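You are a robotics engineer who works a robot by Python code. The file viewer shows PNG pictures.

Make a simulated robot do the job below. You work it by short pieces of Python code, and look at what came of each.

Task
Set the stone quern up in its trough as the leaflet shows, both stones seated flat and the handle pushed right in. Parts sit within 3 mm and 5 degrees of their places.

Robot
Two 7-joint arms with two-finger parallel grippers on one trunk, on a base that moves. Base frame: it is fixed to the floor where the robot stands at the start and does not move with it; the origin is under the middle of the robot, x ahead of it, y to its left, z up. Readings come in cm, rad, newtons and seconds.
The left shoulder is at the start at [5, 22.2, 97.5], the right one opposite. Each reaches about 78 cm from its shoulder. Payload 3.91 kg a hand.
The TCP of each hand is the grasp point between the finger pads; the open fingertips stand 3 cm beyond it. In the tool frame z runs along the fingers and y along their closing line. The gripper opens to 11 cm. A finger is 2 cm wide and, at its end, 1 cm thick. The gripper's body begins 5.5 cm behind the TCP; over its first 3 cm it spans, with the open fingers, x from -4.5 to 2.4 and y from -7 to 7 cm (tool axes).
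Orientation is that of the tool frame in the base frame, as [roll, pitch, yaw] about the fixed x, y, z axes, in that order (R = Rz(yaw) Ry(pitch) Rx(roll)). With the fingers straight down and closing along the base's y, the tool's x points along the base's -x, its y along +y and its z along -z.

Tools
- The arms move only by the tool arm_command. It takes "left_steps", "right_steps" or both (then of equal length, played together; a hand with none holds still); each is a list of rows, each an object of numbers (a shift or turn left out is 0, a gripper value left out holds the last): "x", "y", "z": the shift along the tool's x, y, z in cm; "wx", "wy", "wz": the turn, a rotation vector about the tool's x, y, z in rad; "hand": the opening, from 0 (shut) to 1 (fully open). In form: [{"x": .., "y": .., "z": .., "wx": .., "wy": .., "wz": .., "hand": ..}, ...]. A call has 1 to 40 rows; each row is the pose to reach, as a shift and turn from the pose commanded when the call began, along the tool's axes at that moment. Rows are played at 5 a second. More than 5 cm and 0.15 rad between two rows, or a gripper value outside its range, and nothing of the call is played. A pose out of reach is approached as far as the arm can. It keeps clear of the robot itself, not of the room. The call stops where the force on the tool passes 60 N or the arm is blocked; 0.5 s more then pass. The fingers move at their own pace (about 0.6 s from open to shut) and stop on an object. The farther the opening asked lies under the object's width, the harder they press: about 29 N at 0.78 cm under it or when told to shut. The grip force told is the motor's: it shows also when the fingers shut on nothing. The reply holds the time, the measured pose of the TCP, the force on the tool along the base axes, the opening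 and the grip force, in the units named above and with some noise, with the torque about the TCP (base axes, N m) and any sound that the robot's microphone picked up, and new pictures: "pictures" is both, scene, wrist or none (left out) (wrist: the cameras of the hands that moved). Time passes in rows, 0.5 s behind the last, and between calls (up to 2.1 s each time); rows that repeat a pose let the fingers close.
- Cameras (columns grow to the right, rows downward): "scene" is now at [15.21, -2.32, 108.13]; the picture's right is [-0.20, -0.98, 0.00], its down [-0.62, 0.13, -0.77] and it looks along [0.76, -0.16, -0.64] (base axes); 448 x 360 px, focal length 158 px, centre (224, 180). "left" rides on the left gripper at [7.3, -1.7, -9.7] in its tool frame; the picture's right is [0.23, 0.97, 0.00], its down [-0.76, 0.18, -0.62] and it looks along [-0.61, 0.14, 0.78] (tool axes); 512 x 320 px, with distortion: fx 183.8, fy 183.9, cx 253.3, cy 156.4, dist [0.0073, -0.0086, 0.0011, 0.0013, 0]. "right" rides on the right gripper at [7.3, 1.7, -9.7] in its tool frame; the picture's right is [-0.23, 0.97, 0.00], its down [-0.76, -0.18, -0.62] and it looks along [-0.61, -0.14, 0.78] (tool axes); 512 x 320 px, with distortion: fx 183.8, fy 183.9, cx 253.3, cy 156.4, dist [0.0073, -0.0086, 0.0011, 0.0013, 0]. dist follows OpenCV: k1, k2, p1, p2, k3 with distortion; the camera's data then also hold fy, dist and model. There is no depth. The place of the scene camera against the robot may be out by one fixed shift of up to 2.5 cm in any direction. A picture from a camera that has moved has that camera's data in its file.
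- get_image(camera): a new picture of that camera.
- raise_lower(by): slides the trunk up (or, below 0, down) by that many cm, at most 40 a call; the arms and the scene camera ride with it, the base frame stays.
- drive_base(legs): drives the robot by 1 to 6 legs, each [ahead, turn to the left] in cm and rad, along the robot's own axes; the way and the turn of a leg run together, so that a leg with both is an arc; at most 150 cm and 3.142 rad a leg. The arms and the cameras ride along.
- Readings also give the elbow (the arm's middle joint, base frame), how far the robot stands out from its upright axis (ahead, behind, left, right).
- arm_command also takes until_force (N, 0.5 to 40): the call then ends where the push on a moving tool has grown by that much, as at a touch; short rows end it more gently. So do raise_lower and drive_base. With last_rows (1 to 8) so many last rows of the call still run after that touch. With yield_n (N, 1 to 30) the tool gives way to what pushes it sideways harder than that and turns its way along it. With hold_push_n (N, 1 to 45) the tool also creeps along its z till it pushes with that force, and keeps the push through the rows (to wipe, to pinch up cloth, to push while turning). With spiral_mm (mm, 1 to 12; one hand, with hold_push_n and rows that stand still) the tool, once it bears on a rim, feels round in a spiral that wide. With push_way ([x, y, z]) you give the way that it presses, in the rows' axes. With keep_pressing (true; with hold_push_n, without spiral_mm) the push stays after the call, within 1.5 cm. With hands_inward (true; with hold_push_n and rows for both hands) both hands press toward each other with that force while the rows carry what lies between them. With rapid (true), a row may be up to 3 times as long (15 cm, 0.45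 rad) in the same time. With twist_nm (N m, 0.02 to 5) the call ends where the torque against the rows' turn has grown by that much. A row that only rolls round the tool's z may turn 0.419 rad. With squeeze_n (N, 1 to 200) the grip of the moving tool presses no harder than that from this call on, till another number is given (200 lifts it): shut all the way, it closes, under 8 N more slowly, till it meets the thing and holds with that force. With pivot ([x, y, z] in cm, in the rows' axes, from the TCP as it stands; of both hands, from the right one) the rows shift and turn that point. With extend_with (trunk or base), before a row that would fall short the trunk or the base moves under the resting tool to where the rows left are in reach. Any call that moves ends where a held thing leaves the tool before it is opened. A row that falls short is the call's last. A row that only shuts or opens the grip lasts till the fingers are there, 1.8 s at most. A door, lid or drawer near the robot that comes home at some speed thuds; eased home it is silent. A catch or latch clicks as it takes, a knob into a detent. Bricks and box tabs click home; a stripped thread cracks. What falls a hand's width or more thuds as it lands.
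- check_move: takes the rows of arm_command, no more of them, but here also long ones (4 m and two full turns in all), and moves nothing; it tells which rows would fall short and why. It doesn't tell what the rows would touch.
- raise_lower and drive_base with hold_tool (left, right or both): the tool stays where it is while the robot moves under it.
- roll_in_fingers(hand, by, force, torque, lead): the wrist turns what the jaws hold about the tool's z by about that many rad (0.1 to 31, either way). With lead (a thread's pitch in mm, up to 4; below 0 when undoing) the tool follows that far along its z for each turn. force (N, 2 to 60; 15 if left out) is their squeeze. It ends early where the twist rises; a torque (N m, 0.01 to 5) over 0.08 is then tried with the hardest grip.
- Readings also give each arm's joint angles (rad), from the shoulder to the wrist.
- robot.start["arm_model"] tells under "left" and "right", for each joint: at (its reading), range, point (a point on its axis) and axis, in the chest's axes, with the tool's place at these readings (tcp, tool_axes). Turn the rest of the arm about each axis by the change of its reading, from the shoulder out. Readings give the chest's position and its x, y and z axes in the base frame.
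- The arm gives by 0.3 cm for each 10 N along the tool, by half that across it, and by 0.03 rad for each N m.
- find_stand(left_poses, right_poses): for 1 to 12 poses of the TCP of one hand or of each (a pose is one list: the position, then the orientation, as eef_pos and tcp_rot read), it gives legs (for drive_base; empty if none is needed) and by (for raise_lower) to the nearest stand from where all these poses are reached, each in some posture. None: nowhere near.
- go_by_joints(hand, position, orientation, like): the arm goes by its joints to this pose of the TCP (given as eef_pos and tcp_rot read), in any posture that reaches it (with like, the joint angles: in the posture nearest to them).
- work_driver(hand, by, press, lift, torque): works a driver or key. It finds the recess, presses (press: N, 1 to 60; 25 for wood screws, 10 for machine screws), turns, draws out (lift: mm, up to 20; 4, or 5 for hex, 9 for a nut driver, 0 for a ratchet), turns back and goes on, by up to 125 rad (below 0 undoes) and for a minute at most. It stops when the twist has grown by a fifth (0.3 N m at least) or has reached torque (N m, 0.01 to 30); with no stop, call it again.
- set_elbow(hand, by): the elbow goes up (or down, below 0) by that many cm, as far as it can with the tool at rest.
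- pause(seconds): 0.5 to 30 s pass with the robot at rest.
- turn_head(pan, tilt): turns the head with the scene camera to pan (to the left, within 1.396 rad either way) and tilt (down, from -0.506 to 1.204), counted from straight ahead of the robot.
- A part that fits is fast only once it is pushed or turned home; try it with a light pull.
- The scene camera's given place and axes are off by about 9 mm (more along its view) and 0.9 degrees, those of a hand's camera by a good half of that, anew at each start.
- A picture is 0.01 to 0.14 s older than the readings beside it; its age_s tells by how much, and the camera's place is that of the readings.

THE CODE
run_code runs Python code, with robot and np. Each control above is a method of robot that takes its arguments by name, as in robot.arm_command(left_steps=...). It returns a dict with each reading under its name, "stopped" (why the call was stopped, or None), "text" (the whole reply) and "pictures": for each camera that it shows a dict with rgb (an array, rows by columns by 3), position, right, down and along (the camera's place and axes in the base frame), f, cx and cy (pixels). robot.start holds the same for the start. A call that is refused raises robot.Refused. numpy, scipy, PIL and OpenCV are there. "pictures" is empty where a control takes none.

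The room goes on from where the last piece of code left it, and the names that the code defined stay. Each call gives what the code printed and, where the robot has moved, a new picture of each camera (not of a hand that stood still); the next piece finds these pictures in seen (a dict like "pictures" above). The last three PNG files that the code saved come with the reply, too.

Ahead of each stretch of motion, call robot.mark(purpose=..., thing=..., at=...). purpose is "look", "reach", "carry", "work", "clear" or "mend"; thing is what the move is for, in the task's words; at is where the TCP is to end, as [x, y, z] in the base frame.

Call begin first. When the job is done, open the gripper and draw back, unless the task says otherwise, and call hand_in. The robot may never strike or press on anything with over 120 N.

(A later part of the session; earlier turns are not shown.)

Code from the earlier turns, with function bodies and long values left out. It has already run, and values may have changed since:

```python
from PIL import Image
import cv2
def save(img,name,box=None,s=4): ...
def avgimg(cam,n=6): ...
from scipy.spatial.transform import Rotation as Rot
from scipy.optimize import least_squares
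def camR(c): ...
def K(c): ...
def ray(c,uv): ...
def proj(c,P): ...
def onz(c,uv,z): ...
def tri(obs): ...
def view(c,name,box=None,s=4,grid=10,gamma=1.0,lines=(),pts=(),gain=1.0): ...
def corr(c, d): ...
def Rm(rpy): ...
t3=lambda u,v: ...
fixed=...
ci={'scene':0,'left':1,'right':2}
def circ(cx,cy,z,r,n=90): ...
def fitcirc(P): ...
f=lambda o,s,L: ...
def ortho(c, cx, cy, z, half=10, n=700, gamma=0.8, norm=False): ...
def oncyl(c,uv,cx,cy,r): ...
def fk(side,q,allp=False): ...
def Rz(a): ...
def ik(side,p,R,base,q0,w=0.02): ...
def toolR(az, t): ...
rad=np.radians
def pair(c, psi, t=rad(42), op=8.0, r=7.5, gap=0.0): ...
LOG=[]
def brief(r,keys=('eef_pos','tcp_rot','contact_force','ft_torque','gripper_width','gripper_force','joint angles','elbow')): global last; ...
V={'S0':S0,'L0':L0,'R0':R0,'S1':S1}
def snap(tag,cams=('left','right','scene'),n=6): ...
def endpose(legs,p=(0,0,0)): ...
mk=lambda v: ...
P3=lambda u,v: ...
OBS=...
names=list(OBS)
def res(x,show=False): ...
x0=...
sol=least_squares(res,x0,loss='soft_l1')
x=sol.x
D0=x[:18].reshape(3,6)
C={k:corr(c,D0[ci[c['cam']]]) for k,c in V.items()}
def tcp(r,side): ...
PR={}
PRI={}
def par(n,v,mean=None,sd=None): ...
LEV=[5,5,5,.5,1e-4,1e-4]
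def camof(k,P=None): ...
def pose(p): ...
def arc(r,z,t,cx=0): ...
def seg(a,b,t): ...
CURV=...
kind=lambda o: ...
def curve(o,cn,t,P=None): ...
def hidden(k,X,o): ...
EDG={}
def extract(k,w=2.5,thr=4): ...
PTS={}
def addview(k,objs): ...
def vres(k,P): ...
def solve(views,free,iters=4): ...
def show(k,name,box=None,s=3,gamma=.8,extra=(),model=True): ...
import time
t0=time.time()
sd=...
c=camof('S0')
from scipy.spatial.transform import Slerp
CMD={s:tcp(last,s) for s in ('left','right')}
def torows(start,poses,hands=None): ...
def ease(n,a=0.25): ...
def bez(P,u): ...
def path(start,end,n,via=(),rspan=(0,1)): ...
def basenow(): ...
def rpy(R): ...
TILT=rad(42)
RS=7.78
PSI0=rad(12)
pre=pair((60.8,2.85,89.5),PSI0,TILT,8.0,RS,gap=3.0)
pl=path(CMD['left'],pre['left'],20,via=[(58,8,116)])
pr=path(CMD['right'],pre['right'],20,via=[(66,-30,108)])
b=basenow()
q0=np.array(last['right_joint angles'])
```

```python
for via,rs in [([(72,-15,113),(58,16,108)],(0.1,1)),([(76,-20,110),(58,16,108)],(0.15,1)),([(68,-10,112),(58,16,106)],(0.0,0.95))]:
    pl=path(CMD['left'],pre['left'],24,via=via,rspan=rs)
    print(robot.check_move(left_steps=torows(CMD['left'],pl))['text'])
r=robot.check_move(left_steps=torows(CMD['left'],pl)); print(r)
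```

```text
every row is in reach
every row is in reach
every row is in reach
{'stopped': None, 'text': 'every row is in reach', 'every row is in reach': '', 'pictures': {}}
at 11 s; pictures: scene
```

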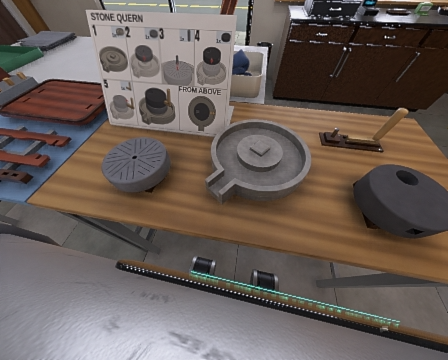

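```python
TILT=rad(45); OP=8.0
def go(left=None,right=None,hl=None,hr=None,check=True,quiet=False,**kw):
    a={}
    for s,pl,h in (('left',left,hl),('right',right,hr)):
        if pl is not None:
            if h is not None and np.isscalar(h): h=[h]*len(pl)
            a[s+'_steps']=torows(CMD[s],pl,h)
    if check:
        t=robot.check_move(**a)['text']
        if 'every row' not in t: print('NOT MOVED:',t); raise RuntimeError(t)
    r=robot.arm_command(**a,**kw)
    global last
    last=r; LOG.append(r)
    if not quiet: print(r['text'])
    for s,pl in (('left',left),('right',right)):
        if pl is not None:
            m=tcp(r,s); print(s,'off aim',m[0]-pl[-1][0],Rot.from_matrix(m[1]@pl[-1][1].T).as_rotvec())
            CMD[s]=pl[-1] if not r['stopped'] else m
    if r['stopped']: print('STOPPED',r['stopped'])
    return r
pre=pair((60.8,2.85,85.3),PSI0,TILT,OP,RS,gap=2.0)
pl=path(CMD['left'],pre['left'],24,via=[(68,-10,113),(57,20,106)],rspan=(0,.95))
robot.mark(purpose='reach',thing='bed stone',at=[float(v) for v in pre['left'][0]])
r=go(left=pl,hl=list(np.linspace(1,OP/11,24)))
snap('3',('left','scene'))
```

```text
t: 16.0
left_eef_pos: [58.55, 14.03, 86.73]
left_tcp_rot: [3.141, -0.791, -1.363]
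left_contact_force: [1.1, -0.5, 0.3]
left_ft_torque: [-0.02, 0.01, -0.01]
left_gripper_width: 7.96
left_gripper_force: 0.0
left_joint angles: [1.759, 1.777, -2.0, 1.735, -0.833, 1.292, -1.63]
left_elbow: [27.92, 24.25, 107.0]
right_eef_pos: [57.91, -55.1, 125.04]
right_tcp_rot: [3.141, 0.0, -3.12]
right_contact_force: [-0.9, -0.3, 0.3]
right_ft_torque: [0.02, 0.02, 0.01]
right_gripper_width: 10.99
right_gripper_force: 0.2
right_joint angles: [0.014, 2.433, 0.646, 1.616, 2.56, -1.946, 0.552]
right_elbow: [35.4, -68.28, 132.12]
left joints allow a turn about the tool's z of: [1.396, -4.712]
trunk travel left (down, up): [-32.7, 15.5]
robot x, y, heading: [27.99, -28.0, 0.027]
stands out: [36.9, 29.3, 59.8, 48.1]
chest position: [28.12, -27.75, 108.64]
chest axes: [[0.9997, 0.0228, 0.0], [-0.0228, 0.9997, 0.0], [0.0, 0.0, 1.0]]
head pan, tilt: [0.202, 0.949]
left off aim [ 0.141 -0.07   0.016] [-0.006 -0.001 -0.002]
at 16 s; pictures: scene, left
```

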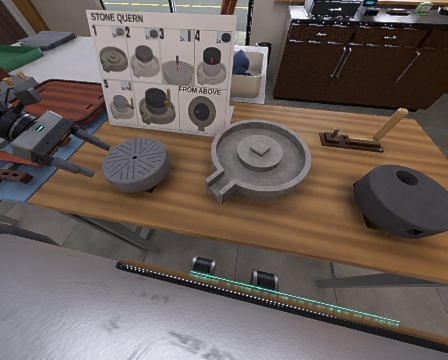

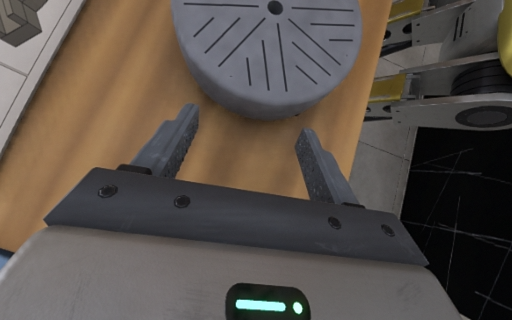

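```python
tg=(np.array([67.5,-31,99.]),pre['right'][1])
q1,err,P=ik('right',*tg,basenow(),np.array([1.5,.8,-1.3,1.9,-1.1,1.1,-.5])); print(q1,err,P[3])
robot.mark(purpose='reach',thing='bed stone',at=[float(v) for v in pre['right'][0]])
r=robot.go_by_joints(hand='right',position=[float(v) for v in tg[0]],orientation=rpy(tg[1]),like=[float(v) for v in q1]); brief(r)
CMD['right']=tg
snap('4')
```

```text
[ 1.458  0.778 -1.303  1.901 -1.101  1.149 -0.704] 6.9972095900993095e-06 [ 56.531 -68.85  106.625]
t: 22.0
left_eef_pos: [58.54, 14.05, 86.75]
left_tcp_rot: [3.141, -0.789, -1.363]
left_contact_force: [-1.2, -0.9, -0.6]
left_ft_torque: [-0.05, 0.0, 0.0]
left_gripper_width: 7.96
left_gripper_force: 0.0
left_joint angles: [1.759, 1.778, -1.997, 1.735, -0.834, 1.295, -1.627]
left_elbow: [27.91, 24.11, 106.95]
right_eef_pos: [67.58, -31.01, 98.9]
right_tcp_rot: [-3.136, -0.788, 1.774]
right_contact_force: [-0.4, -0.4, 0.6]
right_ft_torque: [0.0, -0.01, -0.03]
right_gripper_width: 10.99
right_gripper_force: 0.1
right_joint angles: [1.44, 0.773, -1.278, 1.899, -1.11, 1.164, -0.693]
right_elbow: [56.63, -68.97, 106.35]
trunk travel left (down, up): [-32.7, 15.5]
robot x, y, heading: [27.99, -28.0, 0.027]
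stands out: [47.2, 29.3, 59.9, 48.3]
chest position: [28.13, -27.75, 108.55]
chest axes: [[0.9997, 0.0228, -0.0001], [-0.0228, 0.9997, 0.0], [0.0001, 0.0, 1.0]]
head pan, tilt: [0.202, 0.949]
at 22 s; pictures: scene, right
```

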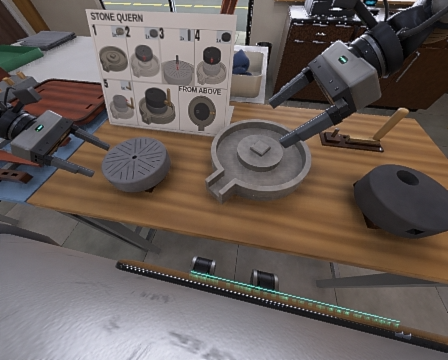

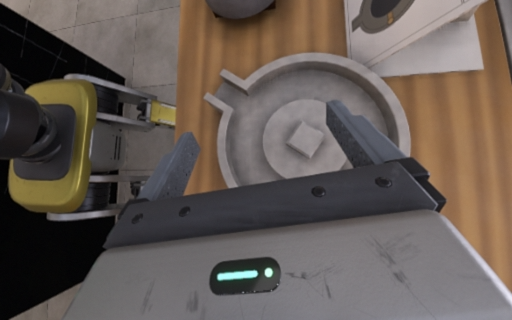

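```python
def report(names_,sd=None):
    for n_ in names_: print(n_,PR[n_],sd[n_] if sd and n_ in sd else '')
for k in ('L3','L4','R4','S4'): addview(k,['trough','bed0','run0'])
USE=[k for k in V if 'objs' in V[k]]
for w in (5,3,1.5):
    for k in ('L3','L4','R4','S4'): extract(k,w if k[0]!='S' else 1.5)
    sd=solve(USE,list(PR),3)
report(['cam_left','cam_right','cam_scene','drift','trough','trough_s','bed0','bed_s','run0','run_s','v_L3','v_L4','v_R4'],sd)
print({k:round(float(np.median(abs(vres(k,PR)))*.5),2) for k in USE})
show('L4','a.png',(140,0,400,170),5); show('R4','b.png',(190,0,430,190),5)
Image.fromarray(np.hstack([ortho(camof('R4'),*PR['trough'][:2],PR['trough'][2]-.25,7,norm=True),ortho(camof('S2'),*PR['trough'][:2],PR['trough'][2]-.25,7,norm=True)])).save('c.png')
```

```text
cam_left [ 0.102  0.084  0.33  -0.004  0.002 -0.002] [0.067 0.071 0.106 0.002 0.002 0.002]
cam_right [-0.251  0.266 -0.703 -0.001 -0.002  0.001] [0.078 0.077 0.116 0.002 0.002 0.002]
cam_scene [-0.765  2.166 -0.354 -0.016 -0.004 -0.001] [0.101 0.08  0.118 0.002 0.002 0.002]
drift [-0.178 -0.2    0.001] [0.09  0.102 0.001]
trough [ 72.38  -27.571  84.431   2.581   0.     -0.   ] [0.057 0.051 0.089 0.002 0.    0.   ]
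trough_s [13.435 12.056  6.226 -0.245  2.951  1.742 17.3  ] [0.022 0.021 0.017 0.026 0.017 0.017 5.   ]
bed0 [60.829  2.942 85.867 -0.297 -0.     0.   ] [0.056 0.057 0.089 0.003 0.    0.   ]
bed_s [7.758 0.55 ] [0.017 5.   ]
run0 [ 63.837 -59.021  86.998   2.984   0.     -0.   ] [0.085 0.07  0.102 0.008 0.    0.   ]
run_s [7.733 4.148 2.013] [0.02  0.034 0.017]
v_L3 [ 0.015 -0.013  0.023 -0.    -0.     0.   ] [0.043 0.045 0.045 0.001 0.001 0.001]
v_L4 [ 0.016 -0.011  0.035 -0.    -0.     0.   ] [0.043 0.045 0.045 0.001 0.001 0.001]
v_R4 [ 0.05  -0.02  -0.018  0.     0.001 -0.   ] [0.053 0.052 0.052 0.001 0.001 0.001]
{'S0': 0.19, 'L0': 0.15, 'R0': 0.1, 'S1': 0.12, 'L1': 0.13, 'R1': 0.1, 'L2': 0.11, 'R2': 0.13, 'S2': 0.11, 'L3': 0.11, 'L4': 0.09, 'R4': 0.11, 'S4': 0.12}
at 22 s; pictures: a.png, b.png, c.png
```

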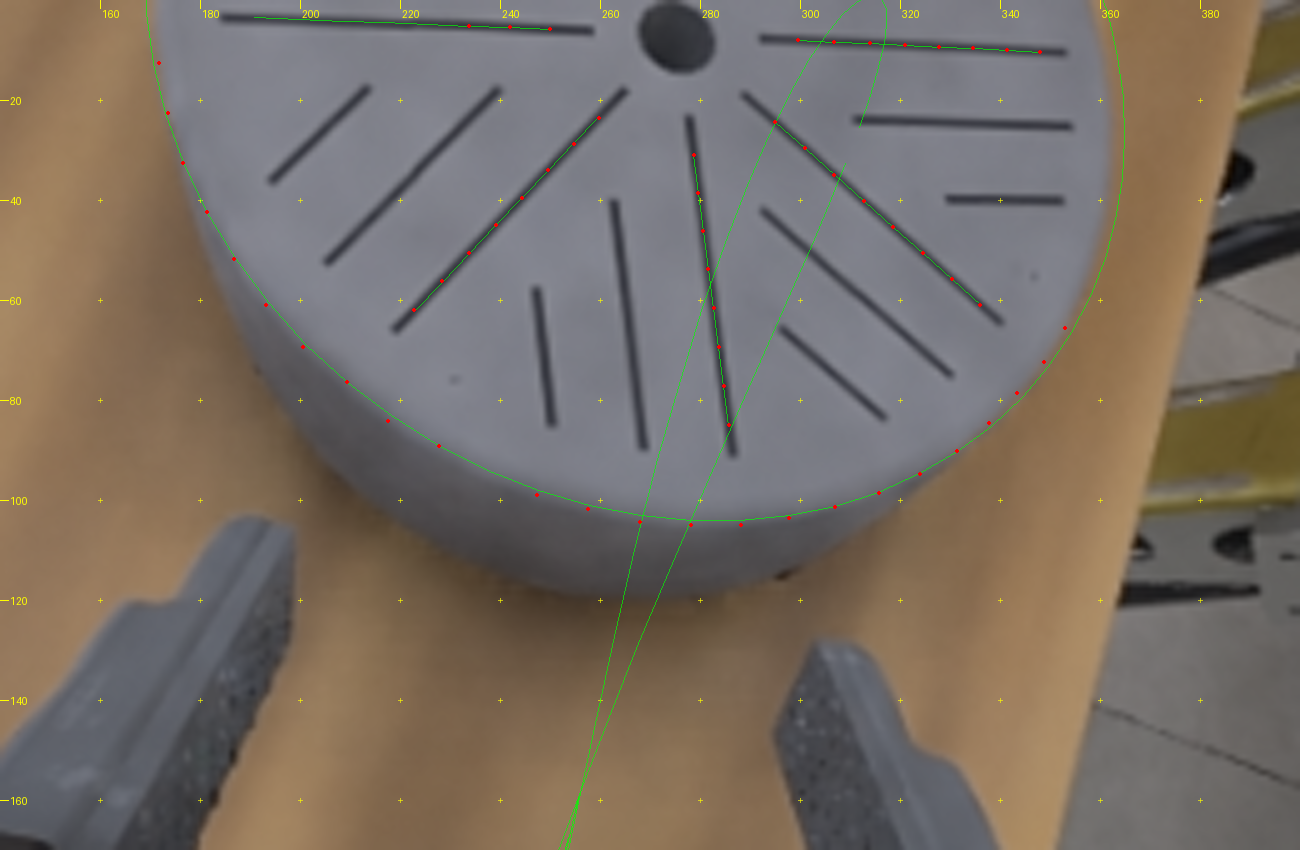

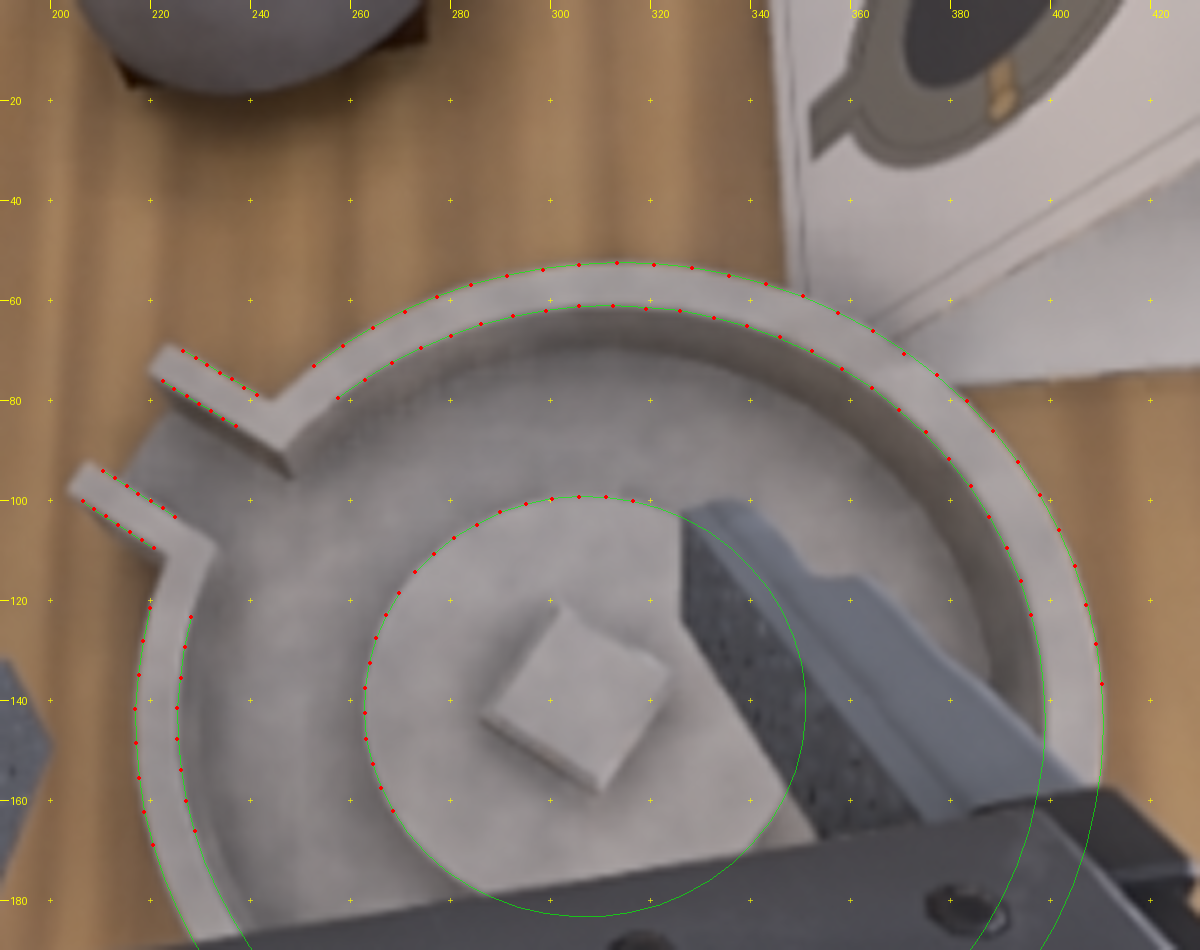

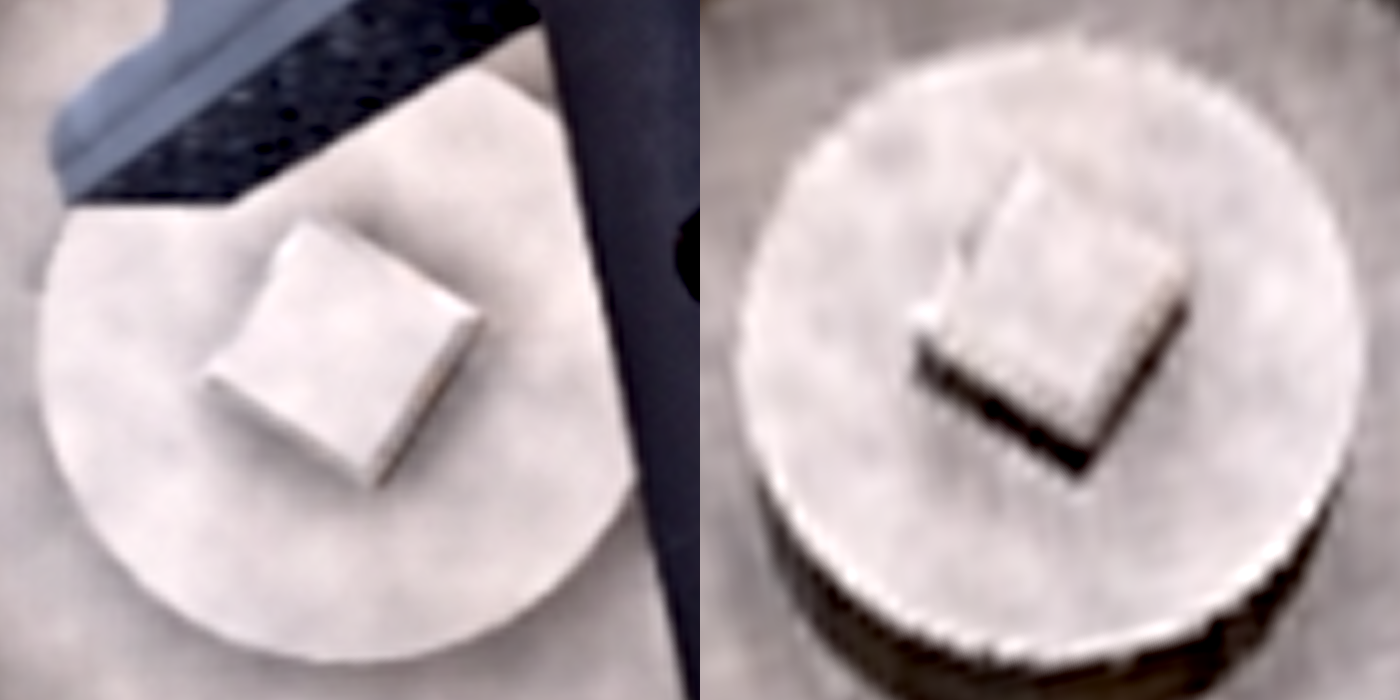

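```python
CB=np.array([*PR['bed0'][:2],83.9])
g=pair(CB,PSI0,TILT,OP,RS,gap=0.3)
n=14
pr=path(CMD['right'],g['right'],n,via=[(64,-13,94)]); pl=path(CMD['left'],g['left'],n)
robot.mark(purpose='reach',thing='bed stone',at=[float(v) for v in g['right'][0]])
r=go(left=pl,right=pr,hr=list(np.r_[np.linspace(1,OP/11,6),[OP/11]*(n-6)]))
snap('5')
def refit(new,objs,ws=(4,2,1.5),free=None):
    for k in new:
        if 'objs' not in V[k]: addview(k,objs)
    USE=[k for k in V if 'objs' in V[k]]
    for w in ws:
        for k in new: extract(k,w if k[0]!='S' else max(1.5,w/3))
        sd=solve(USE,free or list(PR),3)
    print({k:round(float(np.median(abs(vres(k,PR)))*.5),2) for k in new})
    return sd
sd=refit(['L5','R5','S5'],['trough','bed0'])
report(['cam_left','cam_right','trough','bed0','bed_s','v_L5','v_R5'],sd)
show('L5','a.png',(100,0,420,200),4); show('R5','b.png',(100,0,420,200),4)
```

```text
t: 25.1
left_eef_pos: [58.98, 12.52, 85.18]
left_tcp_rot: [3.141, -0.789, -1.363]
left_contact_force: [-0.3, -0.4, 0.2]
left_ft_torque: [0.01, -0.05, 0.02]
left_gripper_width: 7.96
left_gripper_force: 0.1
left_joint angles: [1.733, 1.752, -2.032, 1.768, -0.829, 1.213, -1.628]
left_elbow: [28.65, 24.11, 107.21]
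right_eef_pos: [62.85, -6.69, 85.19]
right_tcp_rot: [-3.141, -0.786, 1.778]
right_contact_force: [-0.5, 0.3, 0.0]
right_ft_torque: [-0.02, 0.02, 0.03]
right_gripper_width: 8.01
right_gripper_force: 0.1
right_joint angles: [1.283, 0.044, -1.573, 1.536, -1.597, 0.794, -0.37]
right_elbow: [62.15, -48.58, 99.97]
left joints allow a turn about the tool's z of: [1.396, -4.712]
right joints allow a turn about the tool's z of: [3.316, -2.618]
trunk travel left (down, up): [-32.7, 15.5]
robot x, y, heading: [27.99, -28.0, 0.027]
stands out: [42.3, 29.3, 58.3, 29.3]
chest position: [28.12, -27.75, 108.55]
chest axes: [[0.9997, 0.0228, 0.0], [-0.0228, 0.9997, 0.0], [0.0, 0.0, 1.0]]
head pan, tilt: [0.202, 0.949]
left off aim [ 0.189 -0.009 -0.134] [-0.004 -0.    -0.002]
right off aim [-0.017 -0.045 -0.124] [ 0.001  0.001 -0.002]
{'L5': 0.14, 'R5': 0.14, 'S5': 0.12}
cam_left [ 0.109  0.078  0.326 -0.004  0.002 -0.002] [0.063 0.066 0.1   0.002 0.001 0.002]
cam_right [-0.25   0.25  -0.658 -0.002 -0.002  0.001] [0.068 0.064 0.101 0.002 0.002 0.002]
trough [ 72.39  -27.564  84.435   2.581   0.     -0.   ] [0.055 0.048 0.087 0.002 0.    0.   ]
bed0 [60.838  2.945 85.888 -0.297 -0.     0.   ] [0.049 0.05  0.086 0.002 0.    0.   ]
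bed_s [7.76 0.55] [0.016 5.   ]
v_L5 [ 0.03   0.006  0.021 -0.     0.     0.   ] [0.037 0.038 0.04  0.001 0.001 0.001]
v_R5 [ 0.003  0.002  0.025 -0.     0.     0.   ] [0.046 0.048 0.05  0.001 0.001 0.001]
at 25 s; pictures: scene, right, left, a.png, b.png
```

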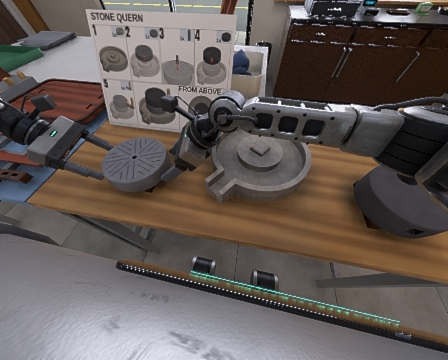

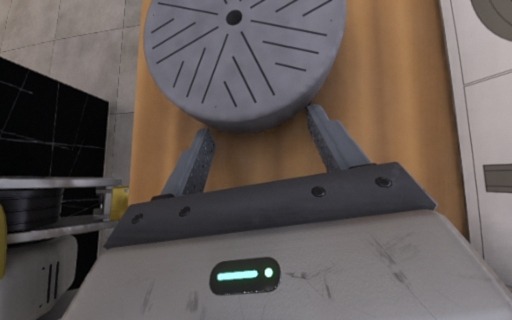

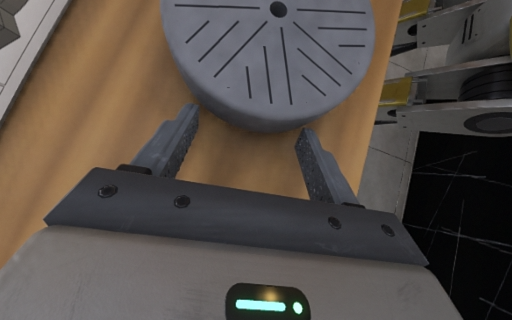

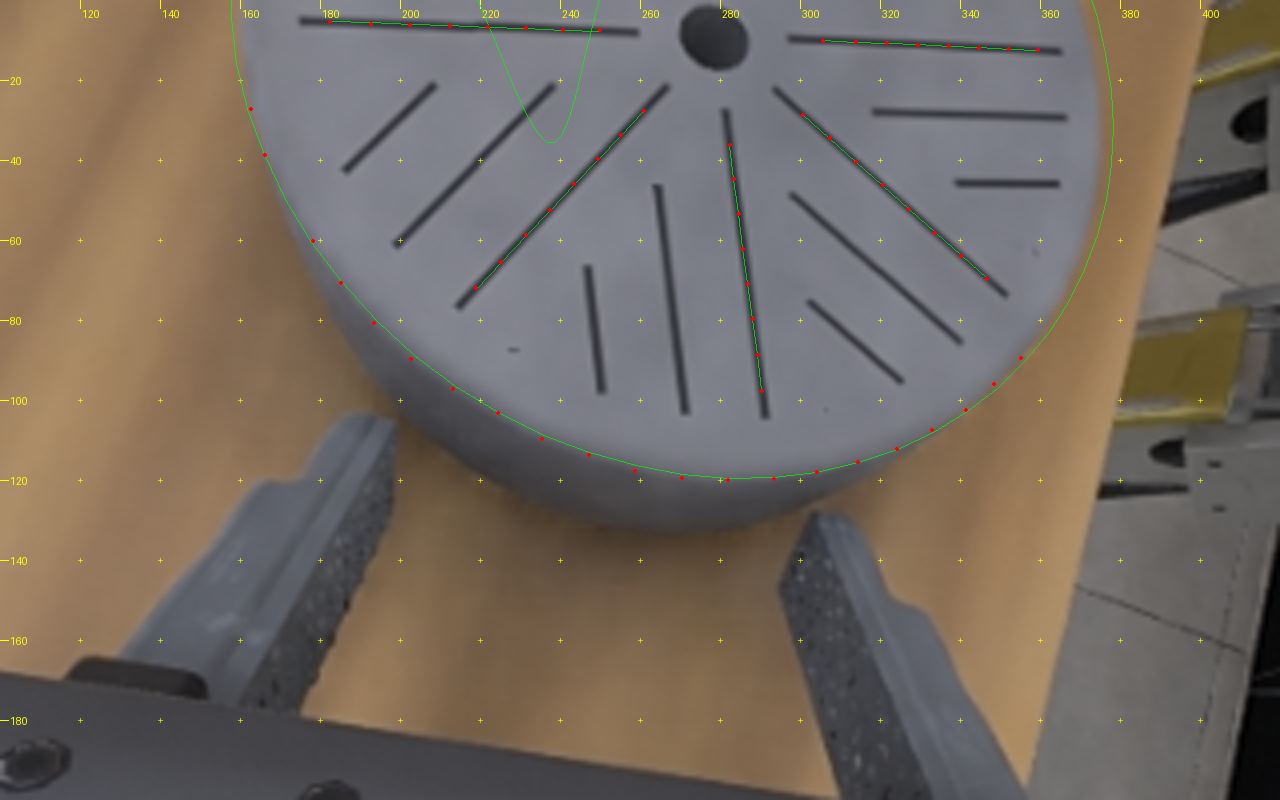

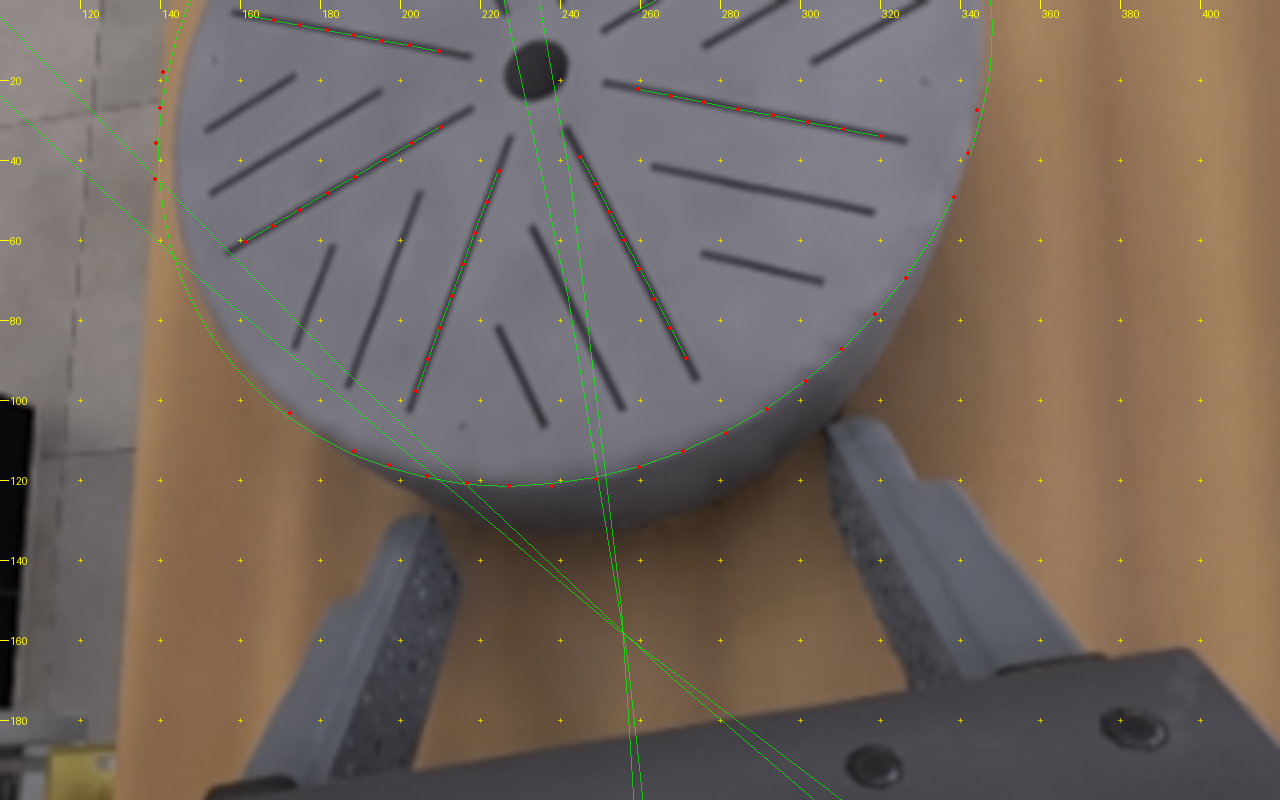

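```python
def pivot_now(dz=0):
    mid=(tcp(last,'left')[0]+tcp(last,'right')[0])/2+[0,0,dz]
    return [float(v) for v in CMD['right'][1].T@(mid-tcp(last,'right')[0])]
robot.mark(purpose='reach',thing='bed stone',at=[float(v) for v in g['right'][0]])
r=go(left=[CMD['left']]*6,right=[CMD['right']]*6,hold_push_n=30,hands_inward=True,pivot=pivot_now())
snap('6')
```

```text
t: 26.5
left_eef_pos: [58.85, 12.12, 85.15]
left_tcp_rot: [3.141, -0.76, -1.363]
left_contact_force: [-9.8, 29.4, -0.5]
left_mean force: [-6.61, 18.56, -0.2]
left_ft_torque: [0.4, 0.15, -0.39]
left_gripper_width: 8.31
left_gripper_force: 10.3
left_joint angles: [1.723, 1.749, -2.014, 1.794, -0.864, 1.201, -1.59]
left_elbow: [28.46, 24.19, 107.13]
right_eef_pos: [62.75, -6.27, 85.23]
right_tcp_rot: [-3.138, -0.758, 1.784]
right_contact_force: [1.5, -30.2, 1.8]
right_mean force: [0.73, -21.37, 0.91]
right_ft_torque: [-0.42, 0.06, 0.41]
right_gripper_width: 8.4
right_gripper_force: 10.6
right_joint angles: [1.293, 0.016, -1.578, 1.506, -1.595, 0.819, -0.368]
right_elbow: [62.26, -47.76, 100.38]
left joints allow a turn about the tool's z of: [1.396, -4.538]
right joints allow a turn about the tool's z of: [3.316, -2.618]
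trunk travel left (down, up): [-32.7, 15.5]
robot x, y, heading: [27.99, -28.0, 0.027]
stands out: [42.3, 29.3, 58.1, 29.3]
chest position: [28.05, -27.77, 108.55]
chest axes: [[0.9997, 0.0229, 0.0008], [-0.0229, 0.9997, 0.0002], [-0.0008, -0.0002, 1.0]]
head pan, tilt: [0.202, 0.949]
left off aim [ 0.059 -0.409 -0.164] [ 0.025  0.006 -0.002]
right off aim [-0.117  0.375 -0.084] [-0.027 -0.003  0.006]
at 27 s; pictures: scene, right, left
```

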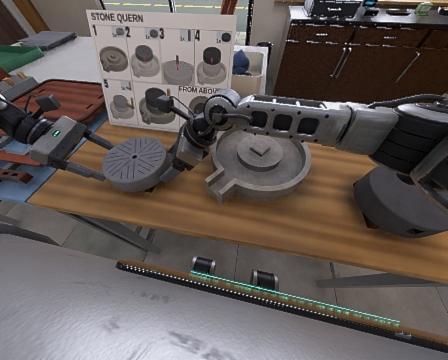

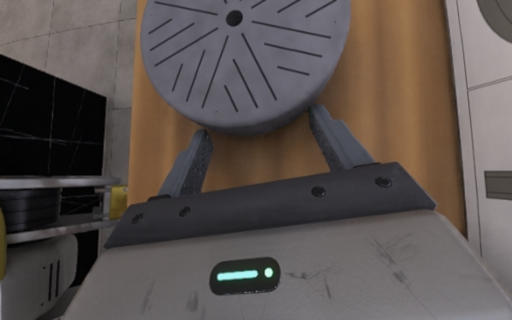

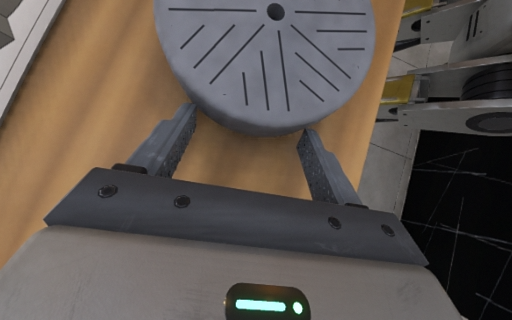

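```python
def both(ds,ws=None,F=30,piv=None,check=True,**kw):
    global last
    ws=ws if ws is not None else [np.zeros(3)]*len(ds); a={}
    for s in ('left','right'):
        R=CMD[s][1]; a[s+'_steps']=[dict(zip(('x','y','z','wx','wy','wz'),[float(v) for v in np.r_[R.T@np.array(d,float),R.T@np.array(w,float)]])) for d,w in zip(ds,ws)]
    m0={s:tcp(last,s) for s in ('left','right')}
    r=robot.arm_command(**a,hold_push_n=F,hands_inward=True,pivot=piv or pivot_now(),**kw); last=r; LOG.append(r); print(r['text'])
    for s in ('left','right'):
        m=tcp(r,s); print(s,'moved',m[0]-m0[s][0],Rot.from_matrix(m[1]@m0[s][1].T).as_rotvec())
        CMD[s]=(m[0],Rot.from_rotvec(ws[-1]).as_matrix()@CMD[s][1])
    print('mid',(tcp(r,'left')[0]+tcp(r,'right')[0])/2,'F',np.add(r['left_contact_force'],r['right_contact_force']),'stopped',r['stopped'])
    return r
robot.mark(purpose='carry',thing='bed stone',at=[71.9,-37.0,87.5])
r=both([(0,0,3.0*u) for u in ease(6)])
snap('7')
FREE6=[5,5,5,.5,.1,.1]
def moved(name,src,d=(0,0,0),dpsi=0,level=False):
    v=PR[src].copy(); v[:3]+=d; v[3]+=dpsi
    if level: v[4:]=0
    par(name,v,sd=LEV if level else FREE6)
moved('bed7','bed0',(-.05,0,2.7))
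sd=refit(['L7','R7','S7'],['trough','bed7'],ws=(6,3,1.5))
report(['bed0','bed7'],sd)
show('L7','a.png',(100,0,420,200),4); show('R7','b.png',(100,0,420,200),4)
```

```text
t: 28.2
left_eef_pos: [59.39, 11.3, 88.5]
left_tcp_rot: [-3.133, -0.779, -1.358]
left_contact_force: [-4.0, 14.5, 8.1]
left_ft_torque: [0.23, 0.02, 0.16]
left_gripper_width: 8.02
left_gripper_force: 1.8
left_joint angles: [1.744, 1.775, -1.929, 1.841, -0.866, 1.251, -1.499]
left_elbow: [27.95, 24.13, 107.09]
right_eef_pos: [62.83, -5.43, 88.52]
right_tcp_rot: [3.138, -0.775, 1.77]
right_contact_force: [4.7, -11.3, 4.8]
right_ft_torque: [-0.15, -0.3, -0.55]
right_gripper_width: 8.1
right_gripper_force: 1.7
right_joint angles: [1.346, 0.002, -1.538, 1.524, -1.583, 0.841, -0.309]
right_elbow: [62.71, -47.17, 101.87]
left joints allow a turn about the tool's z of: [1.571, -4.538]
right joints allow a turn about the tool's z of: [3.316, -2.618]
trunk travel left (down, up): [-32.7, 15.5]
robot x, y, heading: [27.99, -28.0, 0.027]
stands out: [42.3, 29.3, 57.9, 29.3]
chest position: [28.08, -27.78, 108.6]
chest axes: [[0.9997, 0.0229, 0.0006], [-0.0229, 0.9997, 0.0003], [-0.0005, -0.0004, 1.0]]
head pan, tilt: [0.202, 0.949]
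left moved [ 0.54 -0.82  3.35] [-0.017 -0.01   0.011]
right moved [0.08 0.84 3.29] [ 0.018 -0.002 -0.019]
mid [61.11   2.935 88.51 ] F [ 0.7  3.2 12.9] stopped None
{'L7': 0.76, 'R7': 0.19, 'S7': 0.12}
bed0 [60.833  2.946 85.886 -0.297 -0.     0.   ] [0.048 0.049 0.085 0.002 0.    0.   ]
bed7 [60.792  2.934 88.6   -0.3   -0.03   0.002] [0.062 0.068 0.103 0.008 0.013 0.012]
at 28 s; pictures: scene, right, left, a.png, b.png
```

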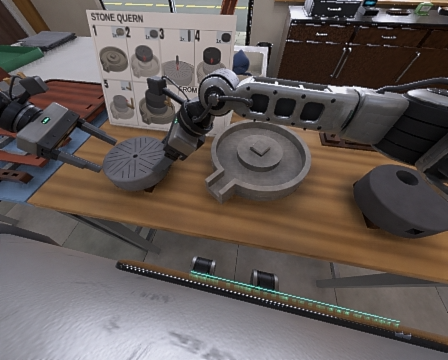

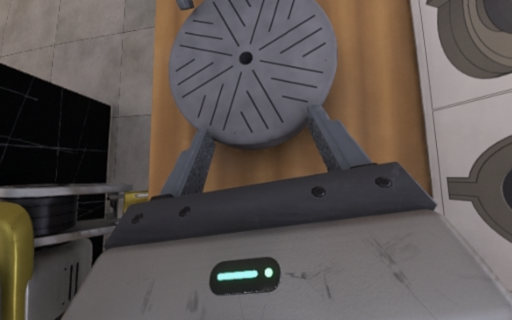

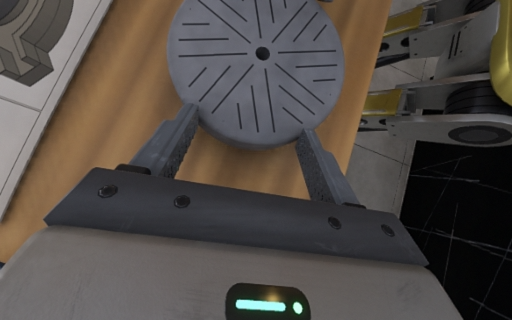

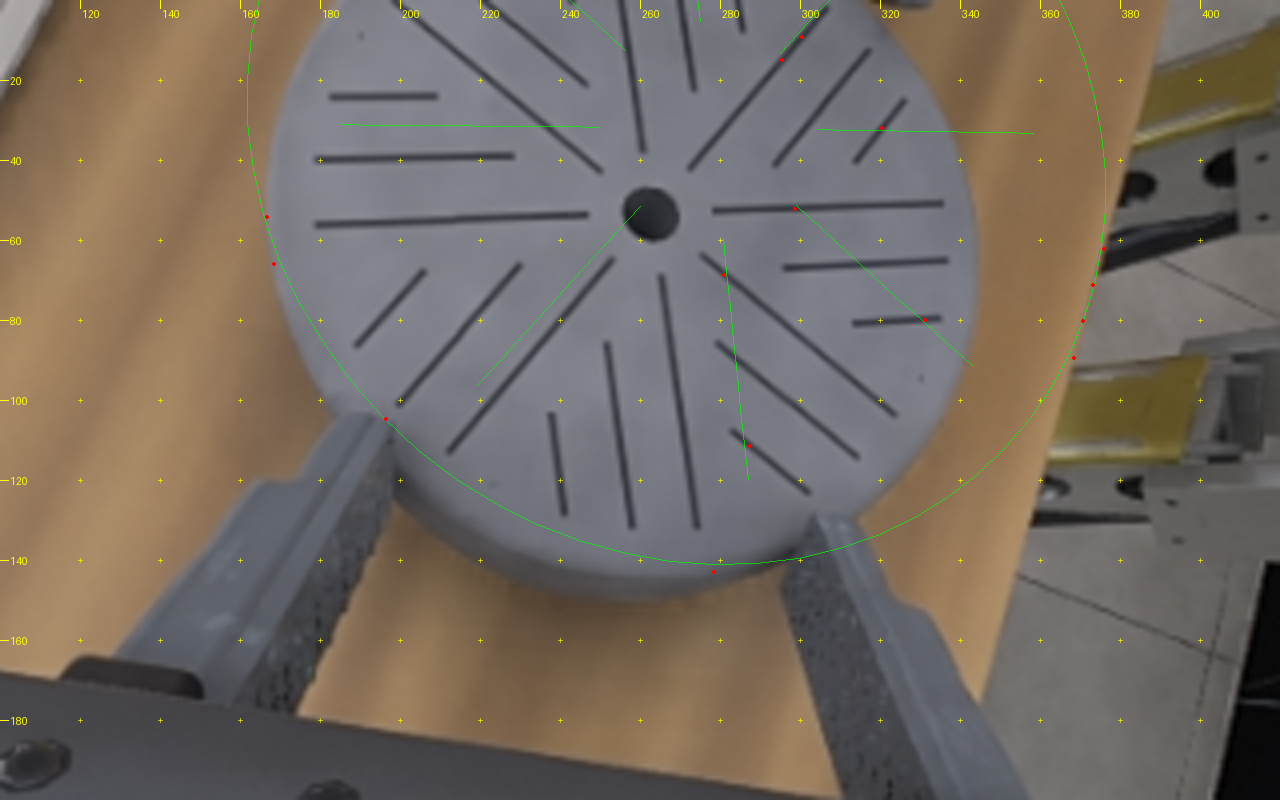

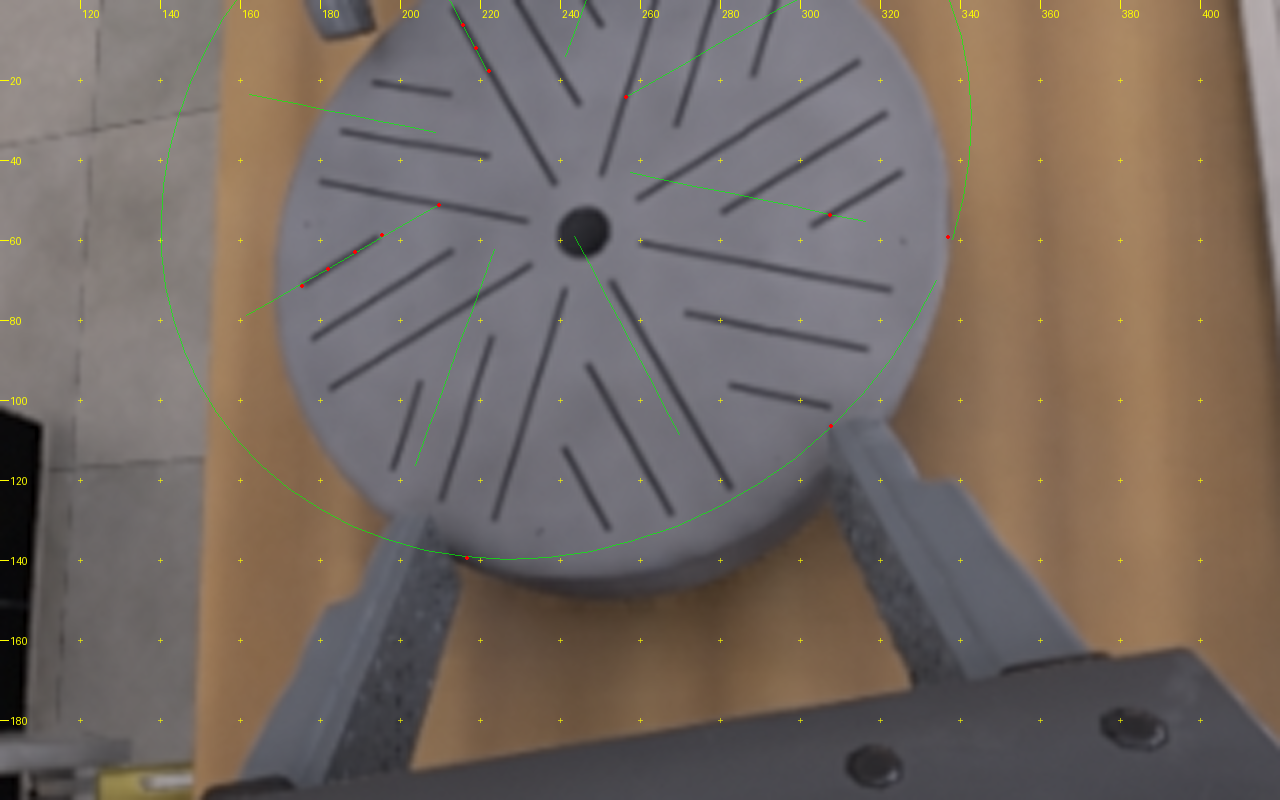

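```python
moved('bed7','bed0')
for k in ('L7','R7','S7'): PR['v_'+k][:]=0
sd=refit(['L7','R7','S7'],['trough','bed7'],ws=(6,3,1.5))
moved('bed6','bed0')
sd=refit(['L6','R6','S6'],['trough','bed6'],ws=(6,3,1.5))
report(['bed0','bed6','bed7','v_L6','v_R6','v_L7','v_R7'],sd)
for r_,b_ in ((LOG[-2],'bed6'),(LOG[-1],'bed7')):
  for s in ('left','right'):
    p,R=tcp(r_,s); w=r_[s+'_gripper_width']/2
    for sg in (1,-1):
        q=p+R@[1,sg*w,3]-PR[b_][:3]; print(b_,s,sg,'radial',np.hypot(*q[:2]).round(2),'dz',q[2].round(2))
    print('F tool',R.T@r_[s+'_contact_force'],'T tool',R.T@r_[s+'_ft_torque'])
show('L6','a.png',(160,80,340,170),8,.6,model=False); show('R6','b.png',(170,80,350,170),8,.6,model=False); show('S7','c.png',(60,110,240,210),8,.7)
```

```text
{'L7': 0.11, 'R7': 0.12, 'S7': 0.12}
{'L6': 0.11, 'R6': 0.19, 'S6': 0.12}
bed0 [60.849  2.939 85.896 -0.298 -0.    -0.   ] [0.047 0.048 0.085 0.002 0.    0.   ]
bed6 [60.886  2.92  85.929 -0.294 -0.003  0.002] [0.057 0.058 0.092 0.003 0.004 0.003]
bed7 [61.274  3.043 85.911 -0.263 -0.002  0.001] [0.056 0.058 0.093 0.002 0.005 0.003]
v_L6 [ 0.019 -0.026  0.036 -0.    -0.     0.   ] [0.046 0.044 0.045 0.001 0.001 0.001]
v_R6 [ 0.014 -0.062 -0.059  0.    -0.     0.   ] [0.046 0.045 0.047 0.001 0.001 0.001]
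v_L7 [ 0.003  0.056  0.002 -0.    -0.     0.   ] [0.046 0.045 0.046 0.001 0.001 0.001]
v_R7 [ 0.008  0.036 -0.006 -0.    -0.     0.   ] [0.046 0.045 0.047 0.001 0.001 0.001]
bed6 left 1 radial 7.88 dz -2.26
bed6 left -1 radial 7.77 dz -2.27
F tool [-22.662   3.536 -20.847] T tool [-0.315 -0.422  0.238]
bed6 right 1 radial 7.73 dz -2.2
bed6 right -1 radial 7.89 dz -2.18
F tool [-20.428  -5.002 -21.799] T tool [ 0.389 -0.398 -0.195]
bed7 left 1 radial 6.95 dz 1.13
bed7 left -1 radial 6.91 dz 1.18
F tool [ -4.996   0.707 -16.322] T tool [ 0.133 -0.23  -0.091]
bed7 right 1 radial 7.0 dz 1.18
bed7 right -1 radial 7.15 dz 1.15
F tool [ -5.219   2.413 -11.822] T tool [-0.574 -0.207  0.207]
at 28 s; pictures: a.png, b.png, c.png
```

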